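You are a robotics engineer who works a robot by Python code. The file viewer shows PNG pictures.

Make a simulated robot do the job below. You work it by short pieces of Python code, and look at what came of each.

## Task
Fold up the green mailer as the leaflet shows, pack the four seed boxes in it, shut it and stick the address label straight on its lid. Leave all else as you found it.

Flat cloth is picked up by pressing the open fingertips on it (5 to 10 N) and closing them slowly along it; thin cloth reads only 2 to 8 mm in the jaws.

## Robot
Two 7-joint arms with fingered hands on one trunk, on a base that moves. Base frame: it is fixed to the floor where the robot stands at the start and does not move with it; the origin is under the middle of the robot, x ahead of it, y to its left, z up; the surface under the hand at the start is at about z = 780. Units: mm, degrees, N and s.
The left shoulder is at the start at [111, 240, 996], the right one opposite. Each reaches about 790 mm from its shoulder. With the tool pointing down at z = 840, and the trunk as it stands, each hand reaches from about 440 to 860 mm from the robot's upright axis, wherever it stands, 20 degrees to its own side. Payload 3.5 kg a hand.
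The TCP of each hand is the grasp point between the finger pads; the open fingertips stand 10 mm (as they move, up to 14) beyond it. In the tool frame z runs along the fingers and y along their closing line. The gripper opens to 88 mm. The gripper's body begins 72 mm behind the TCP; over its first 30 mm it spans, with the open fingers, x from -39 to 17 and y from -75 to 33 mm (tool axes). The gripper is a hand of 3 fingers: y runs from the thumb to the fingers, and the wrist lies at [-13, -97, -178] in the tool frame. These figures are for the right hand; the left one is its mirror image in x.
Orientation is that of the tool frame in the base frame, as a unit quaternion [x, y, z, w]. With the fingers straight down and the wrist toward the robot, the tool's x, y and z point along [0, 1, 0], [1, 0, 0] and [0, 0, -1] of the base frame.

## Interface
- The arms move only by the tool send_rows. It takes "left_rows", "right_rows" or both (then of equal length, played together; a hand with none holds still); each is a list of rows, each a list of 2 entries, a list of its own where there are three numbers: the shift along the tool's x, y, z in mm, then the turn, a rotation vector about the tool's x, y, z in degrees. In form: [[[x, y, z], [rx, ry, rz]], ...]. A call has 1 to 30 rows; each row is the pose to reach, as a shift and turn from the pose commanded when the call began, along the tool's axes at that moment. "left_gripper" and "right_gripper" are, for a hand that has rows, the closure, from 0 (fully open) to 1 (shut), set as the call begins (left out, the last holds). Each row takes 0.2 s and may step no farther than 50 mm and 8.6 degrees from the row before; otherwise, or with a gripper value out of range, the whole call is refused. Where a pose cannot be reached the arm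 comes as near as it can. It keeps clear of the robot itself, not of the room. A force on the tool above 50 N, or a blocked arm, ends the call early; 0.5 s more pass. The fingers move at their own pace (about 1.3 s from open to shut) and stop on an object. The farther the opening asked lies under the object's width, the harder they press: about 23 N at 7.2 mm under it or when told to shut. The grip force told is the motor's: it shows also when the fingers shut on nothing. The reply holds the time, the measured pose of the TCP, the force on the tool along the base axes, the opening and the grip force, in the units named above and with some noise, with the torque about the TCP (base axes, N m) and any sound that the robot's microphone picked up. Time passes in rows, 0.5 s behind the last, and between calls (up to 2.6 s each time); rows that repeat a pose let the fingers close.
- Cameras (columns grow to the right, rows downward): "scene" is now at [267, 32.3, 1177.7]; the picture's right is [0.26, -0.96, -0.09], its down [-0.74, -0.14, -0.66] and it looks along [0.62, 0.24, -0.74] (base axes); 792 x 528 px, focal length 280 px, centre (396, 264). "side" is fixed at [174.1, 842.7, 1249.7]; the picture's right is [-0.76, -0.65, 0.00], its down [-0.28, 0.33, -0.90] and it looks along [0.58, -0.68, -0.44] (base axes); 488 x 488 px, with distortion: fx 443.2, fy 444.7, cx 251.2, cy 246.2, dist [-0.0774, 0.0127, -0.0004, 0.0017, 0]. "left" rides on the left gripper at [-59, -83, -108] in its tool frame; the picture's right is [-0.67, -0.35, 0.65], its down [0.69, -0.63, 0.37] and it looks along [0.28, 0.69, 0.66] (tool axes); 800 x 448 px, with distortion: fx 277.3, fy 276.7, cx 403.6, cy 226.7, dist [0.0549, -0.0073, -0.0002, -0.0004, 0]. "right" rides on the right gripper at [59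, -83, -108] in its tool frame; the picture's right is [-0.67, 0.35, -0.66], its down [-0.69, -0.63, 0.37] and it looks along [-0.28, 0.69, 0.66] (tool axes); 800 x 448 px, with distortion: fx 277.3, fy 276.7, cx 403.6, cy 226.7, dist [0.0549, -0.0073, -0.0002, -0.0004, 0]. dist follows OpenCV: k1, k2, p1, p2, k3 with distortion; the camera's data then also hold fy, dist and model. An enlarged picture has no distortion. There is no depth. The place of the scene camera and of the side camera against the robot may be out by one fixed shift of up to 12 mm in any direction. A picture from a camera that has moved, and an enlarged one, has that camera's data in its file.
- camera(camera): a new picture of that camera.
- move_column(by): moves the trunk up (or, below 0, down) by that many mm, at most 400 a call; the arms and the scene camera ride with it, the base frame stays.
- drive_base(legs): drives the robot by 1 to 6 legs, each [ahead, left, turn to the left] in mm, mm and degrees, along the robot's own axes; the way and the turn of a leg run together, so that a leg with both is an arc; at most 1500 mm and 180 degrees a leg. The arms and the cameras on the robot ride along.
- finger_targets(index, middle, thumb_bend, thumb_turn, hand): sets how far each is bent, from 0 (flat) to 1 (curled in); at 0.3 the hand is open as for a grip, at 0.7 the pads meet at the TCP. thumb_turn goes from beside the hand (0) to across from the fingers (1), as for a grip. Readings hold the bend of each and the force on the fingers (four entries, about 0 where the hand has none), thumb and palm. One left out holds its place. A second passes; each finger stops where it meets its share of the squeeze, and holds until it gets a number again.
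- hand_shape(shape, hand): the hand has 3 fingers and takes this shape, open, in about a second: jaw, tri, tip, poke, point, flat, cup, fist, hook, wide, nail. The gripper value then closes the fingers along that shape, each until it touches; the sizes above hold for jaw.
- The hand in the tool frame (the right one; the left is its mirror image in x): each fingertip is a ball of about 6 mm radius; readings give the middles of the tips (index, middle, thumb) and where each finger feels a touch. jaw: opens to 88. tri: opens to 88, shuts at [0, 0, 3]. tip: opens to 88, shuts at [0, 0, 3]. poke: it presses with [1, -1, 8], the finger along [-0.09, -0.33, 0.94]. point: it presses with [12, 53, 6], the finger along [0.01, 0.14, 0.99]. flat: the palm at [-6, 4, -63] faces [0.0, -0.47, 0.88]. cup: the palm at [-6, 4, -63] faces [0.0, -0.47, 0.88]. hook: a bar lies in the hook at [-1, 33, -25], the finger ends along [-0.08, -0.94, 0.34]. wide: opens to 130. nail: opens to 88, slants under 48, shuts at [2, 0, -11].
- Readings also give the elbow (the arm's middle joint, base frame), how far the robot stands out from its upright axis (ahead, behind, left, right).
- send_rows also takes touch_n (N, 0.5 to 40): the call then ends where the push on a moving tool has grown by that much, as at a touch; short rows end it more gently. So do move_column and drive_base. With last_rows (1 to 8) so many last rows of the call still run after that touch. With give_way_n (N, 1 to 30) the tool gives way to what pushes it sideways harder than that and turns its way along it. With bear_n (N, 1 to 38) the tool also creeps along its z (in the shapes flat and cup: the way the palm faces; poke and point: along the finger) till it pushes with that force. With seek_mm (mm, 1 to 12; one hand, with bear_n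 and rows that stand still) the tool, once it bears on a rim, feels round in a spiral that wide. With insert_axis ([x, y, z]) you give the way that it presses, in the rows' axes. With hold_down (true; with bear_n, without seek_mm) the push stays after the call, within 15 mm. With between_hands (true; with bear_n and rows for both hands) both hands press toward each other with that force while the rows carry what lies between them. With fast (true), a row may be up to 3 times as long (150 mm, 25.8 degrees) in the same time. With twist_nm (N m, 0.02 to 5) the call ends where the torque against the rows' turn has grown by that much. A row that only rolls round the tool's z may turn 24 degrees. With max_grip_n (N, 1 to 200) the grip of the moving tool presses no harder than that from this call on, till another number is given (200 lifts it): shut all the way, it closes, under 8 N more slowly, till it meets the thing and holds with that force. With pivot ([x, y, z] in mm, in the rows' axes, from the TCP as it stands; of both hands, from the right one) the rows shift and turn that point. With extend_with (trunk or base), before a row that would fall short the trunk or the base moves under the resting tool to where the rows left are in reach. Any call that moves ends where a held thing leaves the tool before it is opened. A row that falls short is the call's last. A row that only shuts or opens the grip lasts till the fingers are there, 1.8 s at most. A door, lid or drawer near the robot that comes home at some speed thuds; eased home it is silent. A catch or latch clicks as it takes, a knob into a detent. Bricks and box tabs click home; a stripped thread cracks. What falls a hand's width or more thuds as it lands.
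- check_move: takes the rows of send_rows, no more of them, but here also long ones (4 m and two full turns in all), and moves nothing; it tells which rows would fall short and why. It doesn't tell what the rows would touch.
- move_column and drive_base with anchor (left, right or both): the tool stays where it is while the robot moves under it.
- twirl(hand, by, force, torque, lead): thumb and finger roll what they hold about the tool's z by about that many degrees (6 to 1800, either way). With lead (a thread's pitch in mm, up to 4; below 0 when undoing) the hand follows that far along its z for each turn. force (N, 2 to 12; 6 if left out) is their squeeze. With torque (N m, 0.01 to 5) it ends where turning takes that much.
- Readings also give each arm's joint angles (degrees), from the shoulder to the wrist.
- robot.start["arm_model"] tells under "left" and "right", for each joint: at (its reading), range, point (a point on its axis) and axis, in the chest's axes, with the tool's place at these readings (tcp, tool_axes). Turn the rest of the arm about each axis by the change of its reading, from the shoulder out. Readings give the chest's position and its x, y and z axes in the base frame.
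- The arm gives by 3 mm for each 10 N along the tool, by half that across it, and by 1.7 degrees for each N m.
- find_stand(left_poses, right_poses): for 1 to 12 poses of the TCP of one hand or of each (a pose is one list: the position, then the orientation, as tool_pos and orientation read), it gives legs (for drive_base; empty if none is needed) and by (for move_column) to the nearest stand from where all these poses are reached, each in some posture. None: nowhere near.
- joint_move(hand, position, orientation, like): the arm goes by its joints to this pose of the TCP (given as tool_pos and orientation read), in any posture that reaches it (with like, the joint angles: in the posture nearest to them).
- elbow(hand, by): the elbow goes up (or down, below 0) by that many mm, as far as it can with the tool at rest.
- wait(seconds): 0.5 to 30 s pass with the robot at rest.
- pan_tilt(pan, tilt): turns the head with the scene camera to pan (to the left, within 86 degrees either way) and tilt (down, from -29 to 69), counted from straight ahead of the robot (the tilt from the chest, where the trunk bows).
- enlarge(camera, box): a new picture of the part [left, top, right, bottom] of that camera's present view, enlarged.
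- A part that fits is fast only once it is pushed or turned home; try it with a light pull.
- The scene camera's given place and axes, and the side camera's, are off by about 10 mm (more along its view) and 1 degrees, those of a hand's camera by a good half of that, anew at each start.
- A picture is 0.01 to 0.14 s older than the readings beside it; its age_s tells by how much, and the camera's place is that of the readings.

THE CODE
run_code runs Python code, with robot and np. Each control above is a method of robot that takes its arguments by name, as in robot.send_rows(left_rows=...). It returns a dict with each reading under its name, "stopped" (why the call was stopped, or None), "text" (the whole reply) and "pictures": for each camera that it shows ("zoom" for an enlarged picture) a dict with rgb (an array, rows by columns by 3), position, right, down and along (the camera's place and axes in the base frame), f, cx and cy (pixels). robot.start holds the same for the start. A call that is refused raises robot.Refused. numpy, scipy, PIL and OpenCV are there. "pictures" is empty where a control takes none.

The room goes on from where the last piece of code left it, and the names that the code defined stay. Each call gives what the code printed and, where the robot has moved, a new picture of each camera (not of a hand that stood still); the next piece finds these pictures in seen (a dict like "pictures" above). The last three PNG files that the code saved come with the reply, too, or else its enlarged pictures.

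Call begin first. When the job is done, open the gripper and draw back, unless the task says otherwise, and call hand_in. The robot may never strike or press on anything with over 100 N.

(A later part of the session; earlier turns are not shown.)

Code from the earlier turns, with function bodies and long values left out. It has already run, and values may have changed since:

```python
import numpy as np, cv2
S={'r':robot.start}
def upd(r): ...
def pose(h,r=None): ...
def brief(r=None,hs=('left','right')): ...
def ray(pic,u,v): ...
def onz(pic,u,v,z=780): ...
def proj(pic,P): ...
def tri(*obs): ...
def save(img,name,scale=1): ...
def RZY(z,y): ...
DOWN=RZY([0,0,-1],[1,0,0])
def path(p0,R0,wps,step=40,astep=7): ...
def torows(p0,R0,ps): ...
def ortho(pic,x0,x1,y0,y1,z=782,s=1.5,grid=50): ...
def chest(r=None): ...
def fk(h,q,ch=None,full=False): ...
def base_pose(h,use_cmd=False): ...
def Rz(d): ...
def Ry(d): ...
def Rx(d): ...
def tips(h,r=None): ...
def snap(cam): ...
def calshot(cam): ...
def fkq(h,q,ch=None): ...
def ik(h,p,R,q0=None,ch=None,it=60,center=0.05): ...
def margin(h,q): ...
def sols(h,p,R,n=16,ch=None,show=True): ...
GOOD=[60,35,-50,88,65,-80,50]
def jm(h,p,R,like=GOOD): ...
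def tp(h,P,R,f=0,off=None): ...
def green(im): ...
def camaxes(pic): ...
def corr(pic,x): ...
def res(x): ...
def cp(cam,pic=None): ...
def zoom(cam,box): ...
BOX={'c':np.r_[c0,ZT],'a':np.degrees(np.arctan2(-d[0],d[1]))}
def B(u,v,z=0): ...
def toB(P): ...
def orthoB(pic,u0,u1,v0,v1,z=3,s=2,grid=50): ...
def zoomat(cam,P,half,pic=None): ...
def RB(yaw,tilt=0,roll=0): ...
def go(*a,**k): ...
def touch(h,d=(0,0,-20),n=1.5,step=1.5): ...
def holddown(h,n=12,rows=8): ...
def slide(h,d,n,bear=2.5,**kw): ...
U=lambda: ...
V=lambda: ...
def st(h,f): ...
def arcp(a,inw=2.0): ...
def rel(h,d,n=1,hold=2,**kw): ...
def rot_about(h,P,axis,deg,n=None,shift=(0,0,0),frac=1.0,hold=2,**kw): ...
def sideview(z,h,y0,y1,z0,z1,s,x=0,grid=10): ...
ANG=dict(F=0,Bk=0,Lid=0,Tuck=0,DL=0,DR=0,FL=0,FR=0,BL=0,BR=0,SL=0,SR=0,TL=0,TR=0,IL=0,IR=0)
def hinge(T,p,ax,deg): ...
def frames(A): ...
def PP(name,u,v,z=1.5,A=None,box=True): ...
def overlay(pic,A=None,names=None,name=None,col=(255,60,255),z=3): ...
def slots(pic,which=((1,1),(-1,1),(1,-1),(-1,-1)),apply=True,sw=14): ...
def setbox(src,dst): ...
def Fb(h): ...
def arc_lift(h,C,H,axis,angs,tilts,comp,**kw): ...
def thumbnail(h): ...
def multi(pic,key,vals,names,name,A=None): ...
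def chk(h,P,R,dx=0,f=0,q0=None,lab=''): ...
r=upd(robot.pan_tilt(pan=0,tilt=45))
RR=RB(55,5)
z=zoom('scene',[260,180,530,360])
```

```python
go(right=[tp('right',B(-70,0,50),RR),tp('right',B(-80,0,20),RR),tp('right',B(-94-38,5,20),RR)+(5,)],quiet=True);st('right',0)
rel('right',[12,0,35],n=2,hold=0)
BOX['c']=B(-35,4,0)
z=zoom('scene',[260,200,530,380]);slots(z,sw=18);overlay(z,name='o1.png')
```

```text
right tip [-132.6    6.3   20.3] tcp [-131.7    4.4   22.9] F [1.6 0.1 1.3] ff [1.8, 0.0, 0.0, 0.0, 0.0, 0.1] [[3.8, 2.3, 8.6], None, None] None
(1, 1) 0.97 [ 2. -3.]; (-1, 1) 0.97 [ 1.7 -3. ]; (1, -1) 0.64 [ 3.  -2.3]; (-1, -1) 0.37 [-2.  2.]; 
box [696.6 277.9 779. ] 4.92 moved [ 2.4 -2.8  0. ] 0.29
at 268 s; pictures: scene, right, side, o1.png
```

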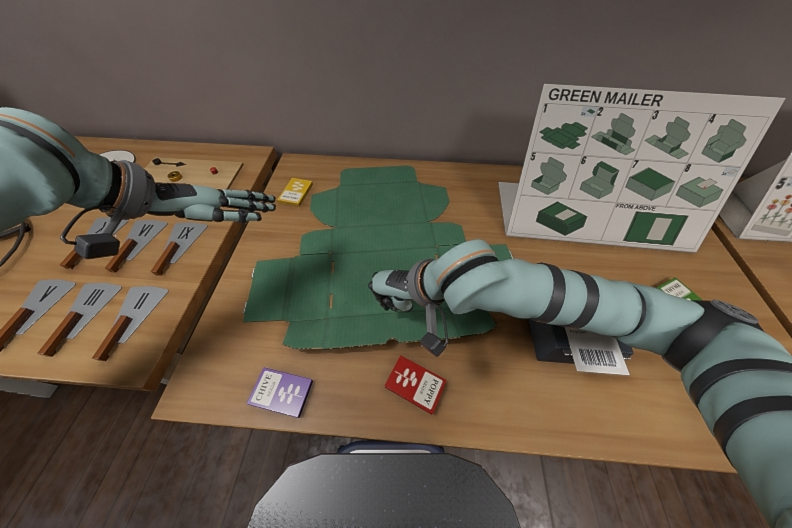

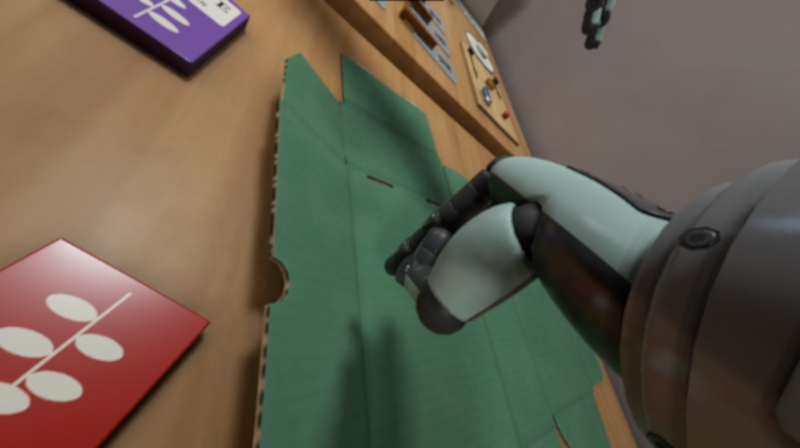

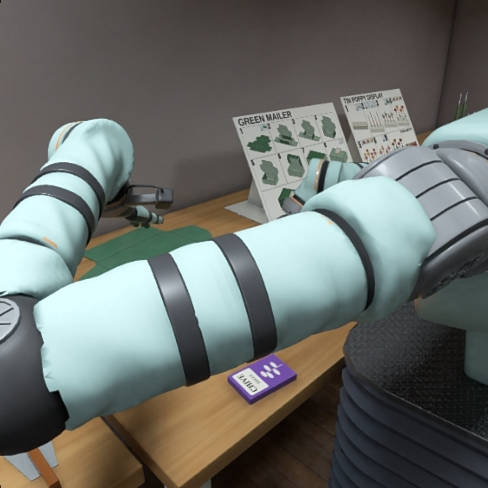

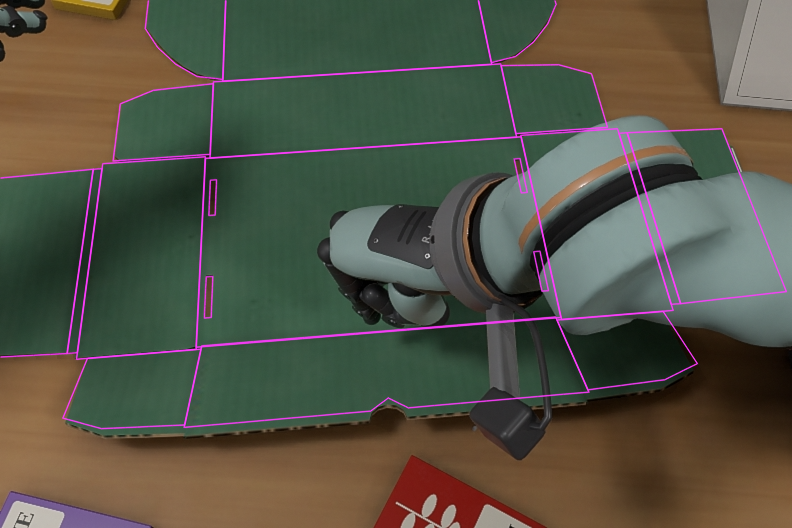

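```python
z=zoom('scene',[260,200,530,380]);multi(z,'F',[20,25,30],['F','FL'],'o1.png')
go(right=[tp('right',B(-130,-40,52),RR)],quiet=True)
for zz in (38,32,27,22):
    go(right=[tp('right',B(-131,-40,zz),RR)],step=3,hold=2,quiet=True);st('right',0)
z=zoomat('left',B(150,100,20),130);overlay(z,name='o2.png')
```

```text
right tip [-133.3  -39.3   37.9] tcp [-131.5  -41.2   39.4] F [-1.  -0.  -0.3] ff [0.1, 0.0, 0.0, 0.0, 0.0, 0.0] None None
right tip [-131.8  -42.5   30.8] tcp [-128.5  -41.5   32.8] F [-0.1  0.3  0.9] ff [1.4, 0.0, 0.0, 0.0, 0.0, 0.1] [[4.3, 1.1, 8.1], None, None] None
right tip [-129.3  -38.8   25. ] tcp [-127.8  -39.6   28.2] F [-0.5  1.3  1.1] ff [1.7, 0.0, 0.1, 0.0, 0.0, 0.0] [[4.0, 3.9, 9.1], None, None] None
right tip [-130.3  -39.5   22.6] tcp [-129.   -41.3   26.1] F [ 0.7 -1.2  2.2] ff [1.7, 0.0, 0.0, 0.1, 0.0, 0.0] [[3.8, 4.6, 9.2], None, None] None
at 275 s; pictures: scene, right, side, o1.png, o2.png
```

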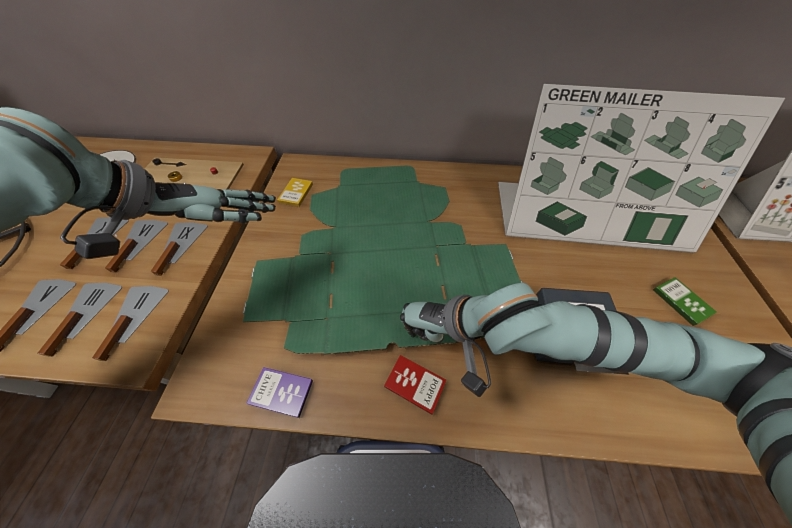

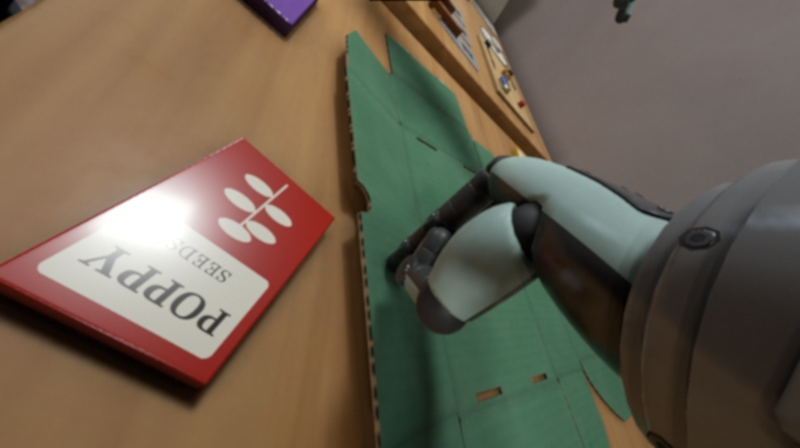

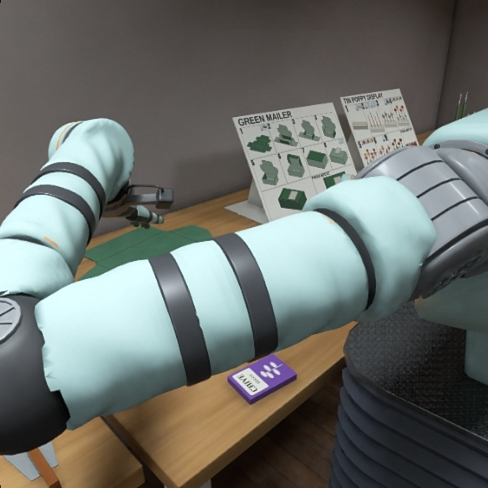

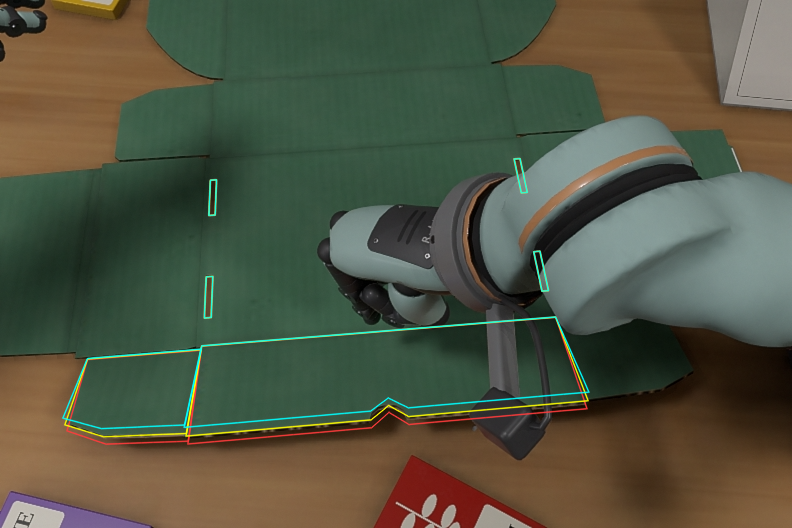

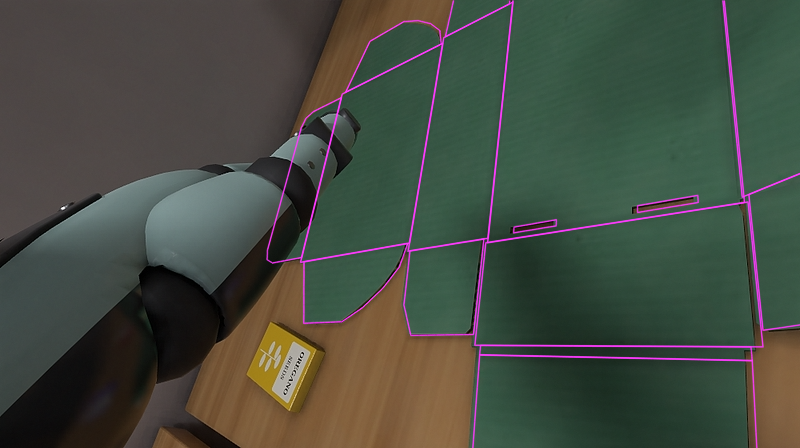

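```python
rel('right',[0,0,70],n=3,hold=0)
upd(robot.hand_shape(shape='poke',hand='left'))
go(right=[(B(-130,-120,110),RB(25))],quiet=True)
thumbnail('right')
z=zoom('scene',[260,200,530,380]);slots(z);multi(z,'F',[15,20,25],['F','FL'],'o1.png')
for P,yaw in ((B(-165,-50,10),20),(B(-165,-80,10),35),(B(-45,-50,60),20)):
    chk('right',P,RB(yaw,5),0,2,q0=S['r']['right_joint angles'])
```

```text
[[4.0, -5.4, -47.1], [-7.9, -3.3, -39.1], [0.3, -27.9, -10.5]]
(1, 1) 0.97 [0. 0.]; (-1, 1) 0.97 [0. 0.]; (1, -1) 0.98 [-0.3  0.3]; (-1, -1) 0.98 [-0.7  0.7]; 
box [696.3 278.2 779. ] 4.8 moved [-0.2  0.2  0. ] -0.12
 [  20.   25.  -46.  133.   33. -102.   67.] err 0 mg 11 elb [346. -68. 838.] wr [466. 168. 950.] cam [454. 241. 881.]
 [ 18.  32. -38. 134.  45. -89.  45.] err 0 mg 10 elb [ 335. -105.  852.] wr [483. 121. 950.] cam [452. 189. 881.]
 [ 44.  28. -41. 116.  51. -99.  69.] err 0 mg 28 elb [463. -61. 898.] wr [ 586.  178. 1000.] cam [573. 251. 931.]
at 284 s; pictures: scene, right, side, o1.png
```

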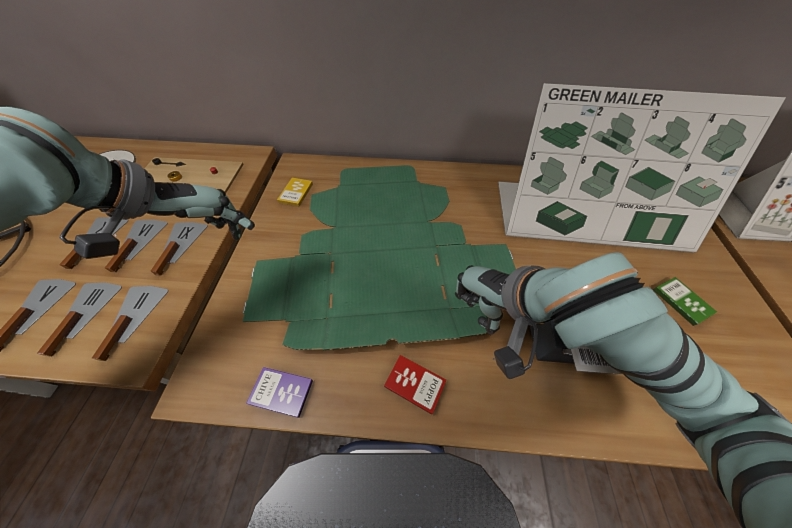

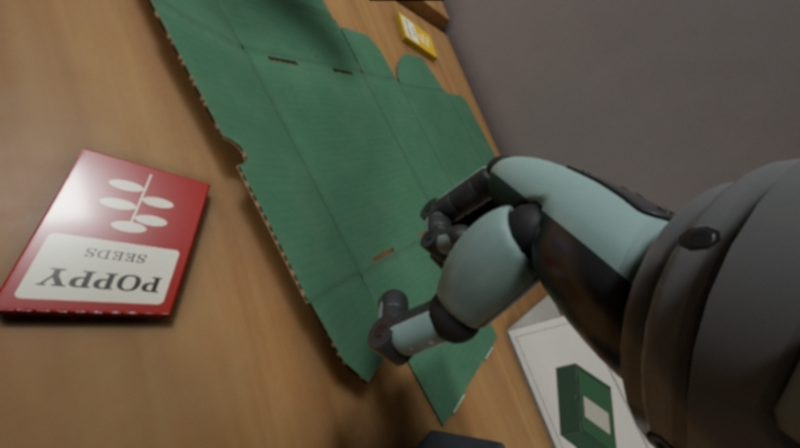

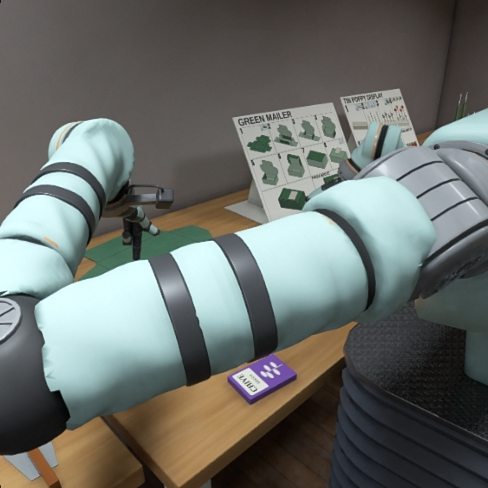

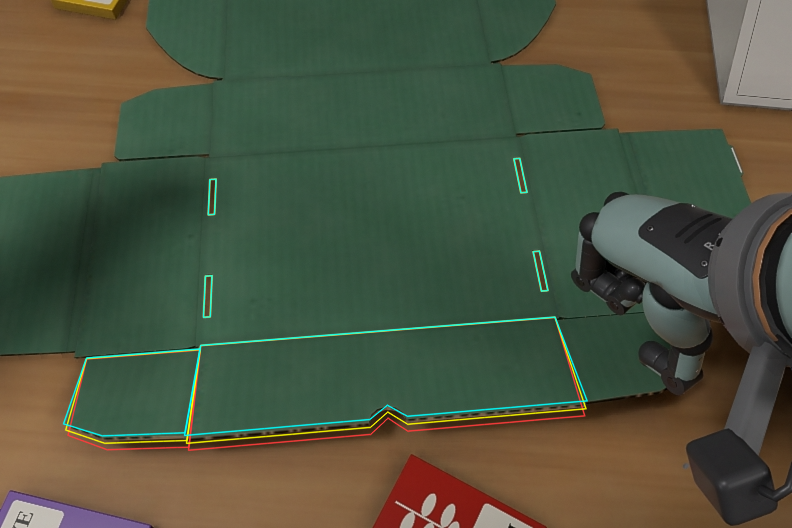

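```python
ANG['F']=24
r=upd(robot.drive_base(legs=[[-80,0,0]]));print(r['stopped'],r['robot x, y, heading'])
RL=RB(-80,5);RR=RB(10,5)
go(left=[tp('left',B(30,10,70),RL),tp('left',B(30,10,16),RL)],right=[tp('right',B(-168,-70,90),RR,2),tp('right',B(-168,-70,22),RR,2)],quiet=True)
touch('left');holddown('left',18)
def wallpt(a,r,off,hu=-76.5,s=-1):
    a=np.radians(a);return hu+s*(r*np.cos(a)+off*np.sin(a)),1.5+r*np.sin(a)-off*np.cos(a)
go(right=[tp('right',B(-155,-70,17),RR,2),tp('right',B(-146,-70,20),RR,2)],step=4,quiet=True);st('right',2)
for a in (35,50,65,80,95,108):
    u,zz=wallpt(a,67 if a<60 else 64,7.5)
    go(right=[tp('right',B(u,-70,zz),RR,2)],step=5,quiet=True,hold=1);print(a,end=' ');st('right',2)
print(S['r']['right_elbow'])
z=zoom('scene',[280,190,520,350]);multi(z,'F',[100,110,120],['F','FL'],'o1.png')
```

```text
None [121.0, 278.2, -0.4]
t 290.2 stopped: stopped in row 6 (left hand): the force on the tool changed by as much as was asked; the commanded pose now lies on the row's line, as far along as the tool got
  left p [724.2, 297.2, 793.7] z [0.02, -0.08, -1.0] y [0.25, -0.96, 0.09] F [0.2, 0.0, -0.7] gap 0.0 g 0.0 ff [0.0, 0.1, 0.0, 0.1, 0.0, 0.1]
    left off target [ 0.3 -3.3 14.2] 0.0 deg; joints [63.2, 24.3, -39.7, 62.0, 98.3, -72.3, -25.5]
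t 292.4 stopped: None
  left p [723.5, 298.9, 791.4] z [0.03, -0.09, -1.0] y [0.25, -0.96, 0.1] F [2.2, -5.6, 13.9] gap 0.0 g 0.1 ff [13.6, 0.1, 0.1, 0.0, 0.0, 0.0]
right tip [-145.   -70.4   20.6] tcp [-116.7  -65.6   12.6] F [-0.1  0.   0.4] ff [0.0, 0.1, 0.0, 0.0, 0.0, 0.0] None None
35 right tip [-137.9  -69.3   34.2] tcp [-108.2  -64.8   25.8] F [-0.5  0.3 -0.4] ff [0.0, 0.0, 0.0, 0.0, 1.2, 0.1] [None, None, [0.3, -26.6, -15.9]] None
50 right tip [-123.2  -70.4   49.2] tcp [-93.5 -66.1  40.9] F [-2.3 -0.5 -1.3] ff [0.0, 0.1, 0.0, 0.0, 3.1, 0.1] [None, None, [-0.7, -25.8, -14.8]] None
65 right tip [-114.2  -69.6   56. ] tcp [-82.7 -63.9  47.3] F [-3.7 -0.5 -0.7] ff [0.0, 0.1, 0.0, 0.0, 3.2, 0.0] [None, None, [0.4, -25.7, -13.0]] None
80 right tip [-92.9 -69.8  62.4] tcp [-61.9 -64.7  53.7] F [-4.1  0.3  0.7] ff [0.0, 0.0, 0.0, 0.1, 3.9, 0.1] [None, None, [0.0, -24.8, -10.2]] None
95 right tip [-79.3 -70.5  66.6] tcp [-48.4 -65.1  57.9] F [-4.1  0.8 -2.8] ff [0.0, 0.1, 0.0, 0.0, 3.5, 0.0] [None, None, [-0.2, -25.0, -10.2]] None
108 right tip [-64.6 -71.5  64.8] tcp [-33.7 -66.4  56.2] F [-3.9 -0.6 -1.4] ff [0.0, 0.1, 0.1, 0.0, 3.8, 0.0] [None, None, [-2.0, -27.6, -3.2]] None
[404.7, -48.7, 911.5]
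at 304 s; pictures: scene, right, left, side, o1.png
```

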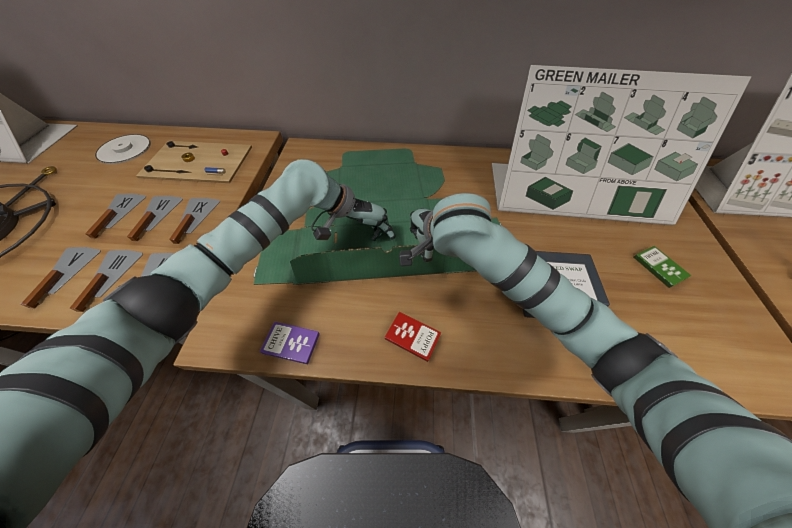

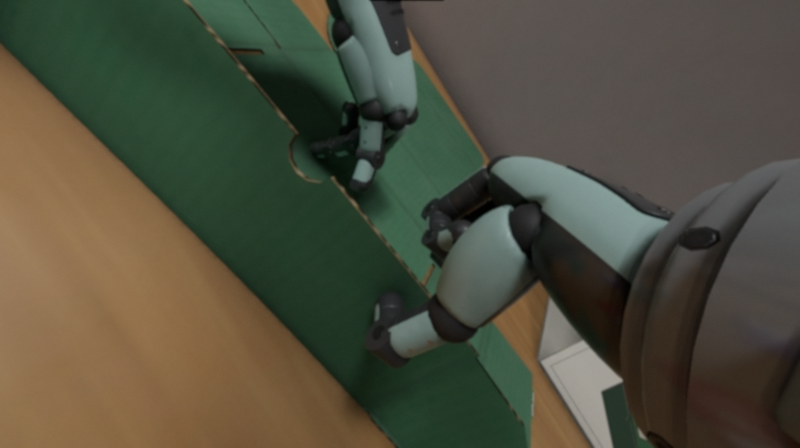

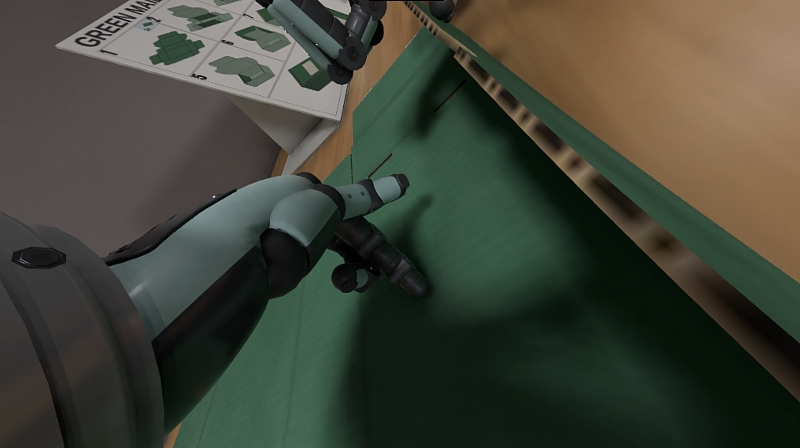

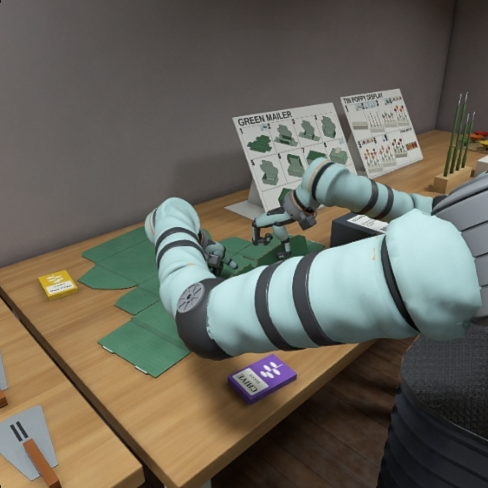

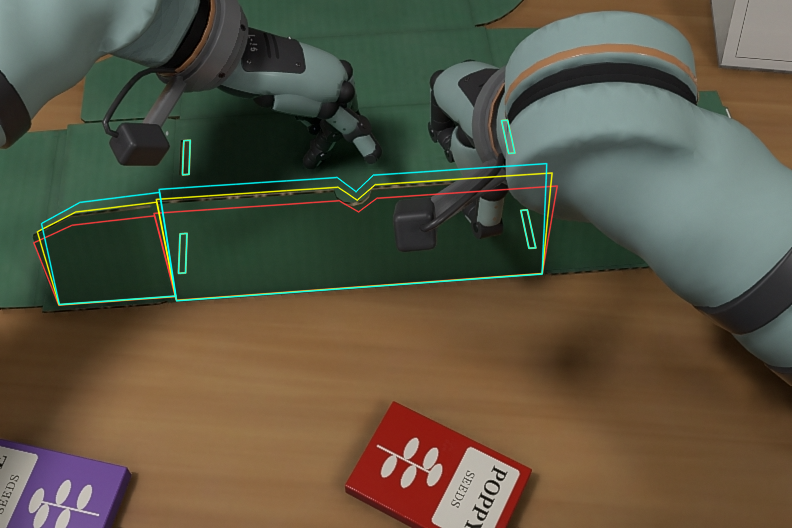

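```python
print(S['r']['left_fingertips'],S['r']['left_bend'],toB(tips('left')))
for a in (95,85,75,65):
    u,zz=wallpt(a,64,7.5)
    go(right=[tp('right',B(u,-70,zz),RR,2)],step=5,quiet=True,hold=1);print(a,end=' ');st('right',2)
z=zoom('scene',[280,190,520,350]);multi(z,'F',[60,70,80],['F','FL'],'o1.png')
```

```text
[[-3.1, -5.2, 0.4], [7.9, -2.9, -39.0], [-29.3, 33.9, -25.6]] [0.74, 0.93, 0.0, 0.07] [[ 24.5  25.4   9.8]
 [ 35.   28.7  49.3]
 [  5.  -15.1  39.3]]
95 right tip [-75.8 -68.1  66.1] tcp [-46.1 -63.3  57.1] F [-1.3 -0.2 -0.2] ff [0.0, 0.1, 0.0, 0.1, 1.7, 0.0] [None, None, [-1.8, -24.1, -9.8]] None
85 right tip [-90.1 -70.6  64.6] tcp [-60.4 -65.5  55.6] F [-2.   0.3  0.3] ff [0.0, 0.0, 0.0, 0.0, 1.0, 0.0] [None, None, [-0.6, -22.9, -11.3]] None
75 right tip [-99.7 -70.4  62.4] tcp [-70.  -65.3  53.4] F [-0.4  0.2 -0.3] ff [0.0, 0.1, 0.1, 0.0, 0.2, 0.0] [None, None, [-0.8, -23.2, -11.5]] None
65 right tip [-110.1  -68.9   54.7] tcp [-80.3 -64.1  45.7] F [ 0.3 -0.1  0.4] ff [0.0, 0.1, 0.1, 0.0, 0.0, 0.0] None None
at 309 s; pictures: scene, right, side, o1.png
```

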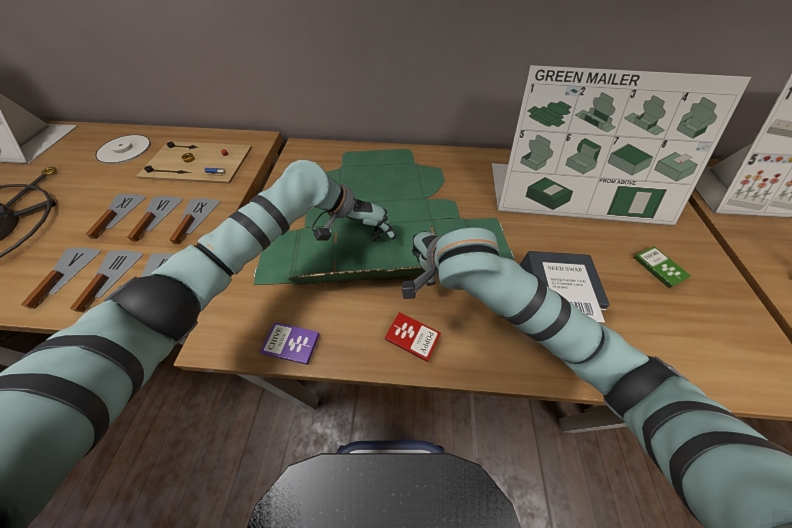

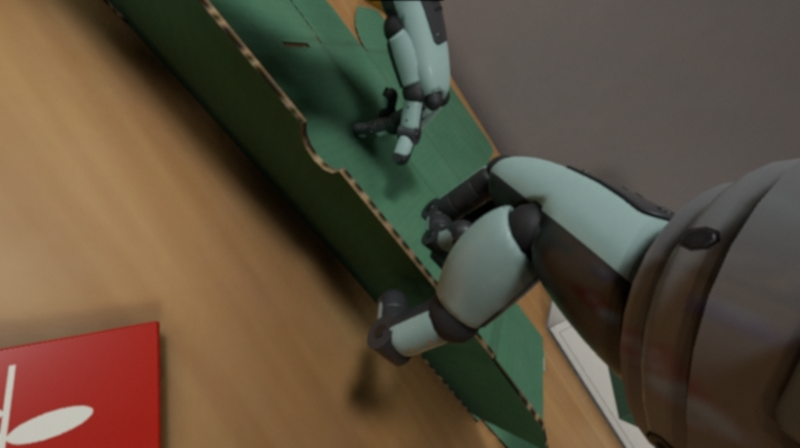

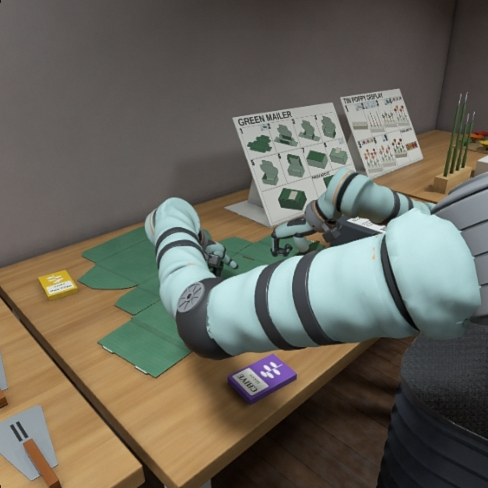

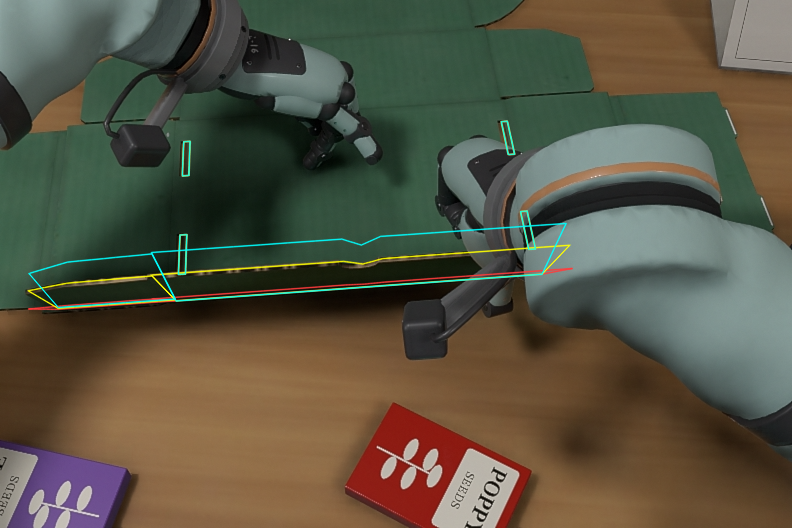

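```python
def fa(P,hu=-76.5,s=-1,off=7.5):
    x=s*(P[0]-hu);y=P[2]-1.5;return np.degrees(np.arctan2(y,x)+np.arcsin(off/np.hypot(x,y)))
wp=[]
for a in (80,95,110,120):
    u,zz=wallpt(a,63,8);wp.append(tp('right',B(u,-70,zz),RR,2))
go(right=wp,step=5,quiet=True,hold=1);st('right',2)
for a in (127,132):
    u,zz=wallpt(a,63,9.5);go(right=[tp('right',B(u,-70,zz),RR,2)],step=4,quiet=True,hold=1,cmd=True);st('right',2);print(fa(toB(tips('right')[2]),off=9.5))
z=zoom('scene',[280,190,520,350]);multi(z,'F',[120,130,140],['F','FL'],'o1.png')
wp=[]
for a in (120,105,90,76):
    u,zz=wallpt(a,63,8);wp.append(tp('right',B(u,-70,zz),RR,2))
go(right=wp,step=5,quiet=True,hold=1);st('right',2)
z=zoom('scene',[280,190,520,350]);multi(z,'F',[80,90,100],['F','FL'],'o2.png')
```

```text
right tip [-55.  -69.5  59.2] tcp [-24.4 -65.6  51.2] F [-4.5 -1.6  0.7] ff [0.1, 0.0, 0.0, 0.0, 4.1, 0.1] [None, None, [-2.6, -26.8, -3.6]] None
right tip [-47.2 -69.   58.4] tcp [-16.6 -65.1  50.4] F [-5.4 -0.5  1.4] ff [0.0, 0.0, 0.1, 0.0, 4.2, 0.1] [None, None, [-2.0, -27.0, -3.6]] None
125.80443028409037
right tip [-42.7 -70.3  55.6] tcp [-12.1 -66.4  47.6] F [-4.3  0.6  1.5] ff [0.1, 0.1, 0.0, 0.1, 4.3, 0.1] [None, None, [-0.7, -26.9, -3.3]] None
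130.59216365665722
right tip [-97.6 -72.2  60.8] tcp [-68.9 -66.4  52.2] F [-0.1 -0.3  0.2] ff [0.0, 0.0, 0.0, 0.0, 0.0, 0.0] None None
at 319 s; pictures: scene, right, side, o1.png, o2.png
```

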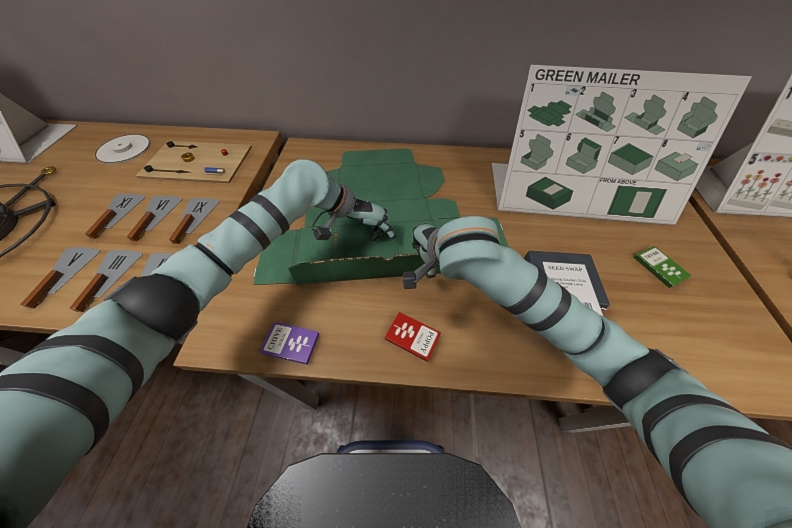

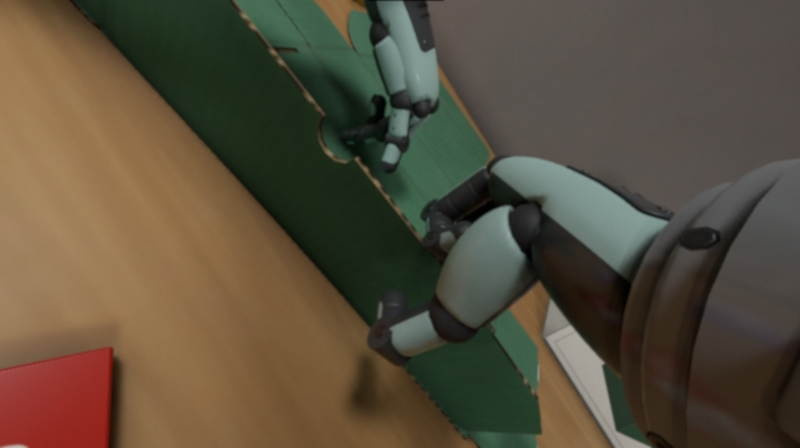

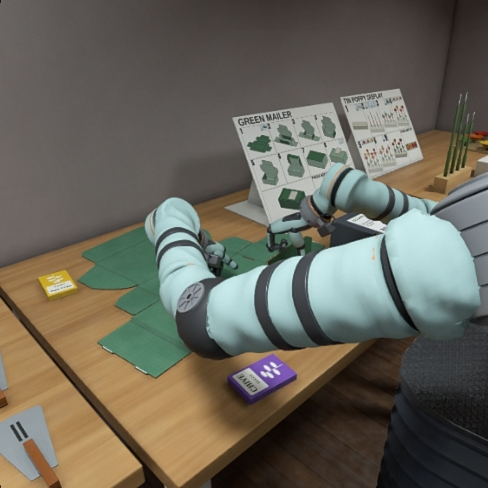

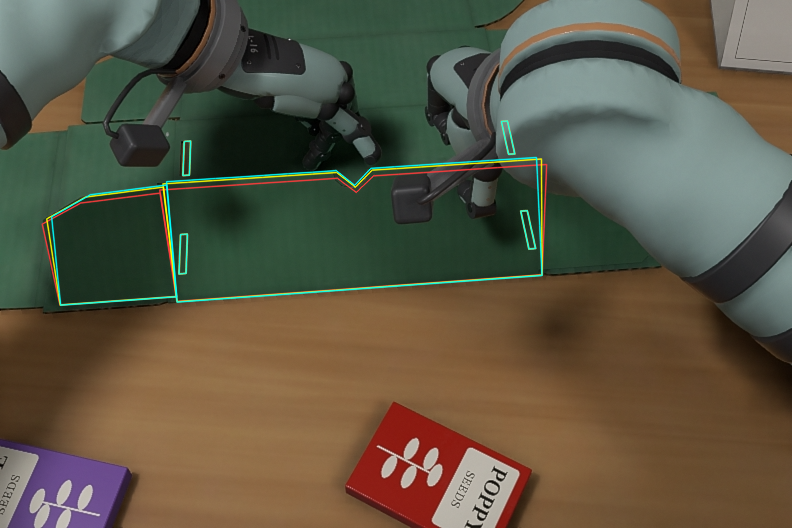

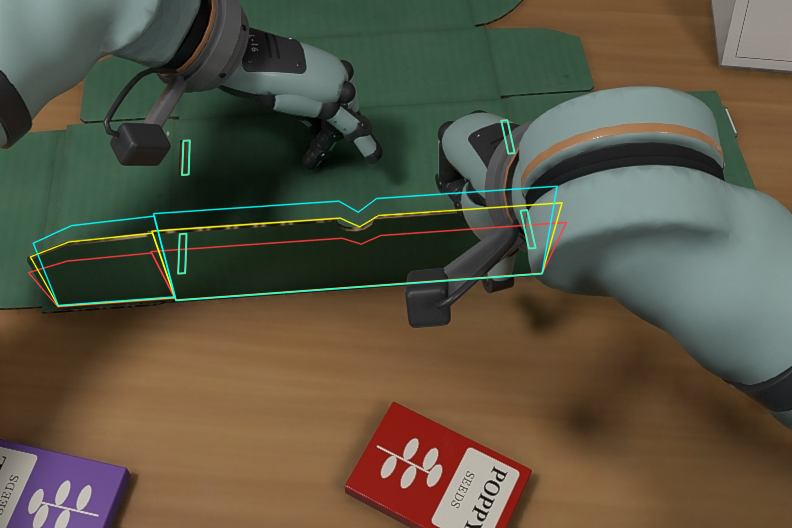

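```python
ANG['F']=90
go(left=[(pose('left')[0]+[0,0,90],None),(B(-80,260,170),RB(-60,10))],right=[(pose('right')[0]+[-15,0,70],None),(B(-130,-80,150),RB(5))],quiet=True)
upd(robot.hand_shape(shape='flat',hand='left'));upd(robot.hand_shape(shape='jaw',hand='right'))
r=upd(robot.drive_base(legs=[[85,0,0]]));print(r['stopped'],r['robot x, y, heading'])
r=upd(robot.move_column(by=-35));print(r['chest position'],r['left_fingertips'],r['right_fingertips'])
z=zoom('scene',[260,200,530,380]);slots(z,which=((1,1),(1,-1),(-1,1)))
q=None
for P,yaw in ((B(215,210,11),-72),(B(225,150,11),-72),(B(230,115,30),-72)):
    q=chk('left',P+[-20,10,0],RB(yaw,15),0,1,q0=q)
go(right=[(B(-76.5,-40,110),RB(0)),(B(-76.5,-40,60),RB(0))],check=True)
```

```text
None [204.6, 275.3, -0.4]
[243.4, 274.7, 1081.2] [[-9.3, 77.7, -16.8], [9.8, 89.1, -17.4], [-34.5, 47.0, -38.8]] [[4.3, 48.5, 2.9], [-9.1, 49.9, 3.9], [-0.1, -50.3, 1.8]]
(1, 1) 0.97 [0. 2.]; (1, -1) 0.6 [1.  2.3]; (-1, 1) 0.4 [14.  2.]; 
box [696.6 280.2 779. ] 5.05 moved [0.5 2.  0. ] 0.25
 [ 53.  38.  -1.  45. 113. -96. -52.] err 0 mg 43 elb [510. 656. 918.] wr [788. 723. 897.] cam [735. 666. 833.]
 [ 54.  30.   5.  49. 102. -96. -48.] err 0 mg 47 elb [520. 619. 903.] wr [804. 664. 897.] cam [750. 607. 833.]
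 [ 56.  27.   5.  53.  99. -96. -42.] err 0 mg 50 elb [526. 603. 902.] wr [812. 630. 916.] cam [758. 573. 852.]
every row is in reach
at 327 s; pictures: scene, right, left, side, 372_zoom.png
```

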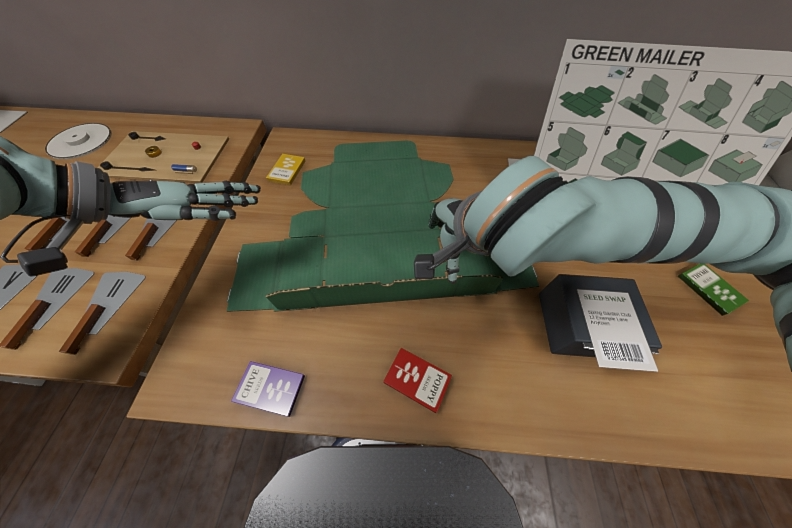

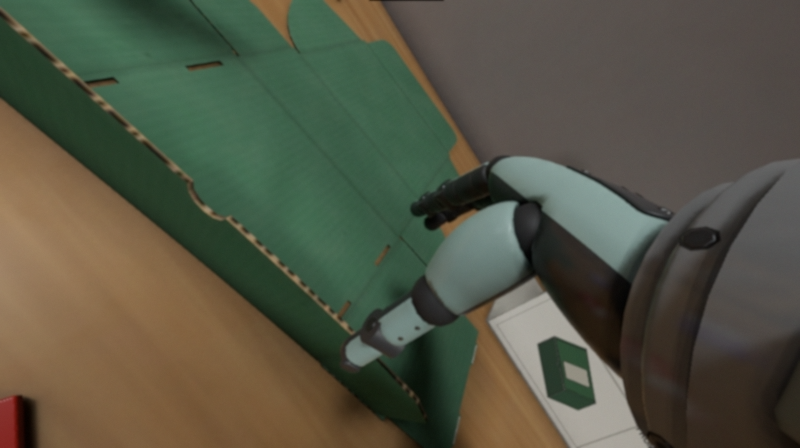

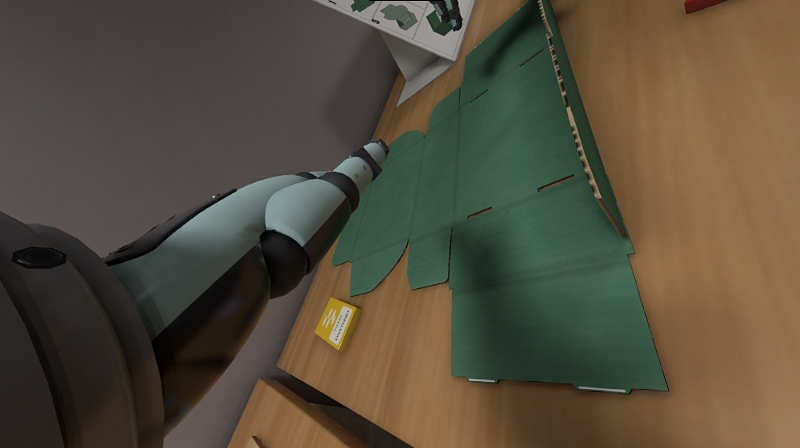

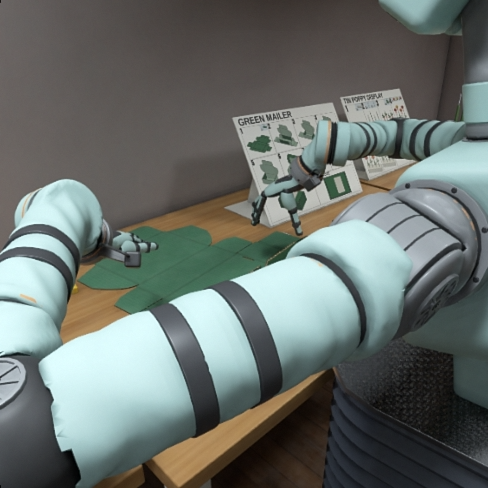

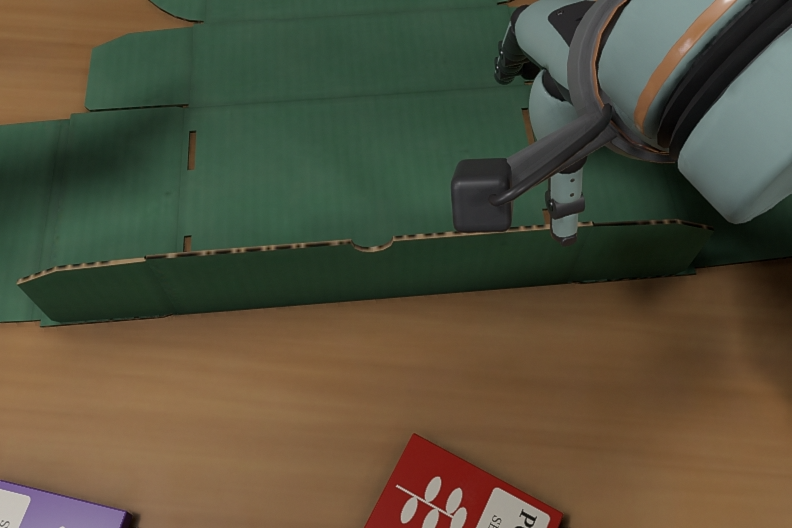

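```python
go(right=[(B(-77,-40,115),RB(0))],right_gripper=0.55,quiet=True)
go(right=[(B(-77,-40,60),RB(0))],step=15,quiet=True)
go(right=[(None,None)],right_gripper=1.0,max_grip_n=10,hold=6);print(S['r']['right_fingertips'],S['r'].get('right_touch'))
rel('right',[0,0,8],n=2,hold=0)
rel('right',[-18,10,0],n=4,hold=0);BOX['c']=B(-18,10,0)
rot_about('right',B(373,0,0),V(),13,n=8,hold=2);st('right',0)
z=zoomat('left',B(220,150,20),130)
```

```text
t 332.8 stopped: None
  right p [625.1, 234.2, 838.1] z [-0.0, 0.0, -1.0] y [1.0, 0.08, -0.0] F [-0.5, 2.0, 0.7] gap 0.4 g 10.7 ff [2.9, 5.8, 0.1, 0.1, 9.0, 0.0]
[[4.2, 2.3, 1.5], [-9.5, 3.0, 3.8], [0.8, -8.1, 2.8]] [[4.5, -1.0, 2.0], [-8.8, -1.1, 3.7], [0.6, -4.3, 2.0]]
right tip [-45.2 -34.9 164.8] tcp [-49.7 -41.6 167.6] F [-0.   0.6 -1. ] ff [2.9, 6.0, 0.0, 0.0, 8.9, 0.1] [[5.5, -0.1, 1.1], [-7.3, -1.0, 3.2], [1.2, -2.6, 2.0]] None
at 337 s; pictures: scene, right, side, 382_zoom.png
```

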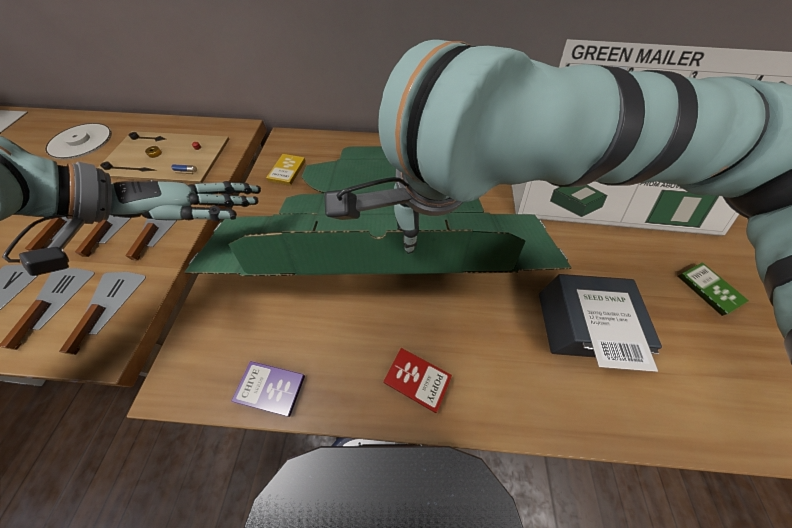

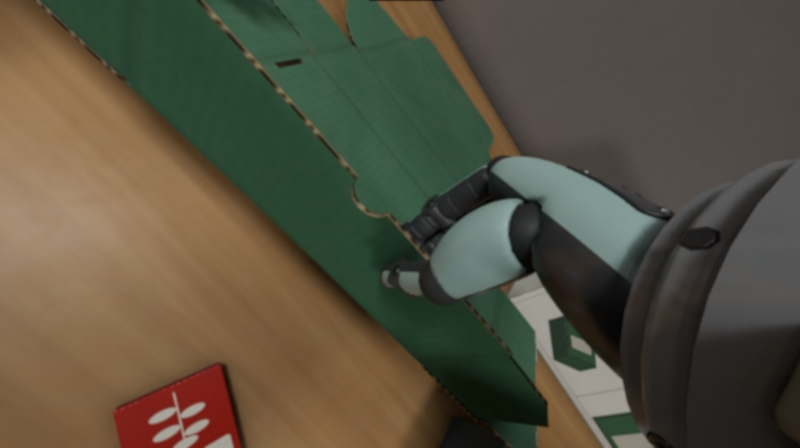

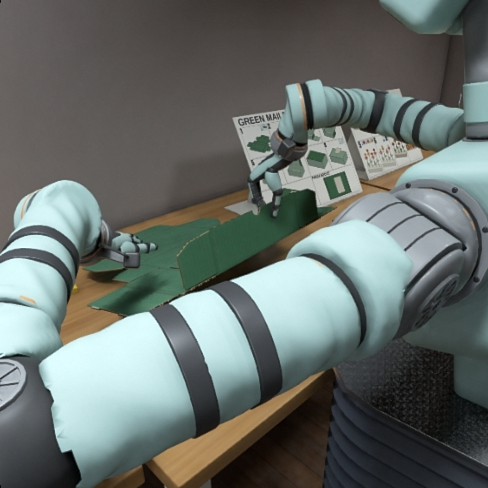

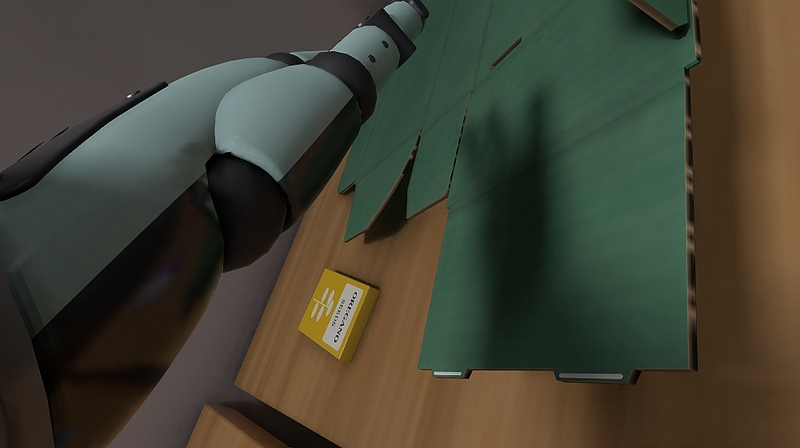

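```python
RL=RB(-72,15)
L=[tp('left',B(215,215,170),RL,1),tp('left',B(222,205,60),RL,1),tp('left',B(222,205,16),RL,1)+(10,)]
go(left=L,check=True);go(left=L)
print(toB(tips('left')),S['r']['left_elbow'])
z=zoom('scene',[220,120,400,240])
```

```text
every row is in reach
t 340.2 stopped: None
  left p [841.2, 584.3, 756.0] z [0.1, -0.24, -0.97] y [0.37, -0.89, 0.26] F [0.5, 0.2, 0.2] gap 0.0 g 0.0 ff [0.0, 0.1, 0.1, 0.0, 0.1, 0.0]
[[201.4 210.   13.4]
 [222.9 205.5  16.9]
 [166.6 236.   26.6]] [507.4, 681.8, 945.2]
at 340 s; pictures: scene, left, side, 386_zoom.png
```

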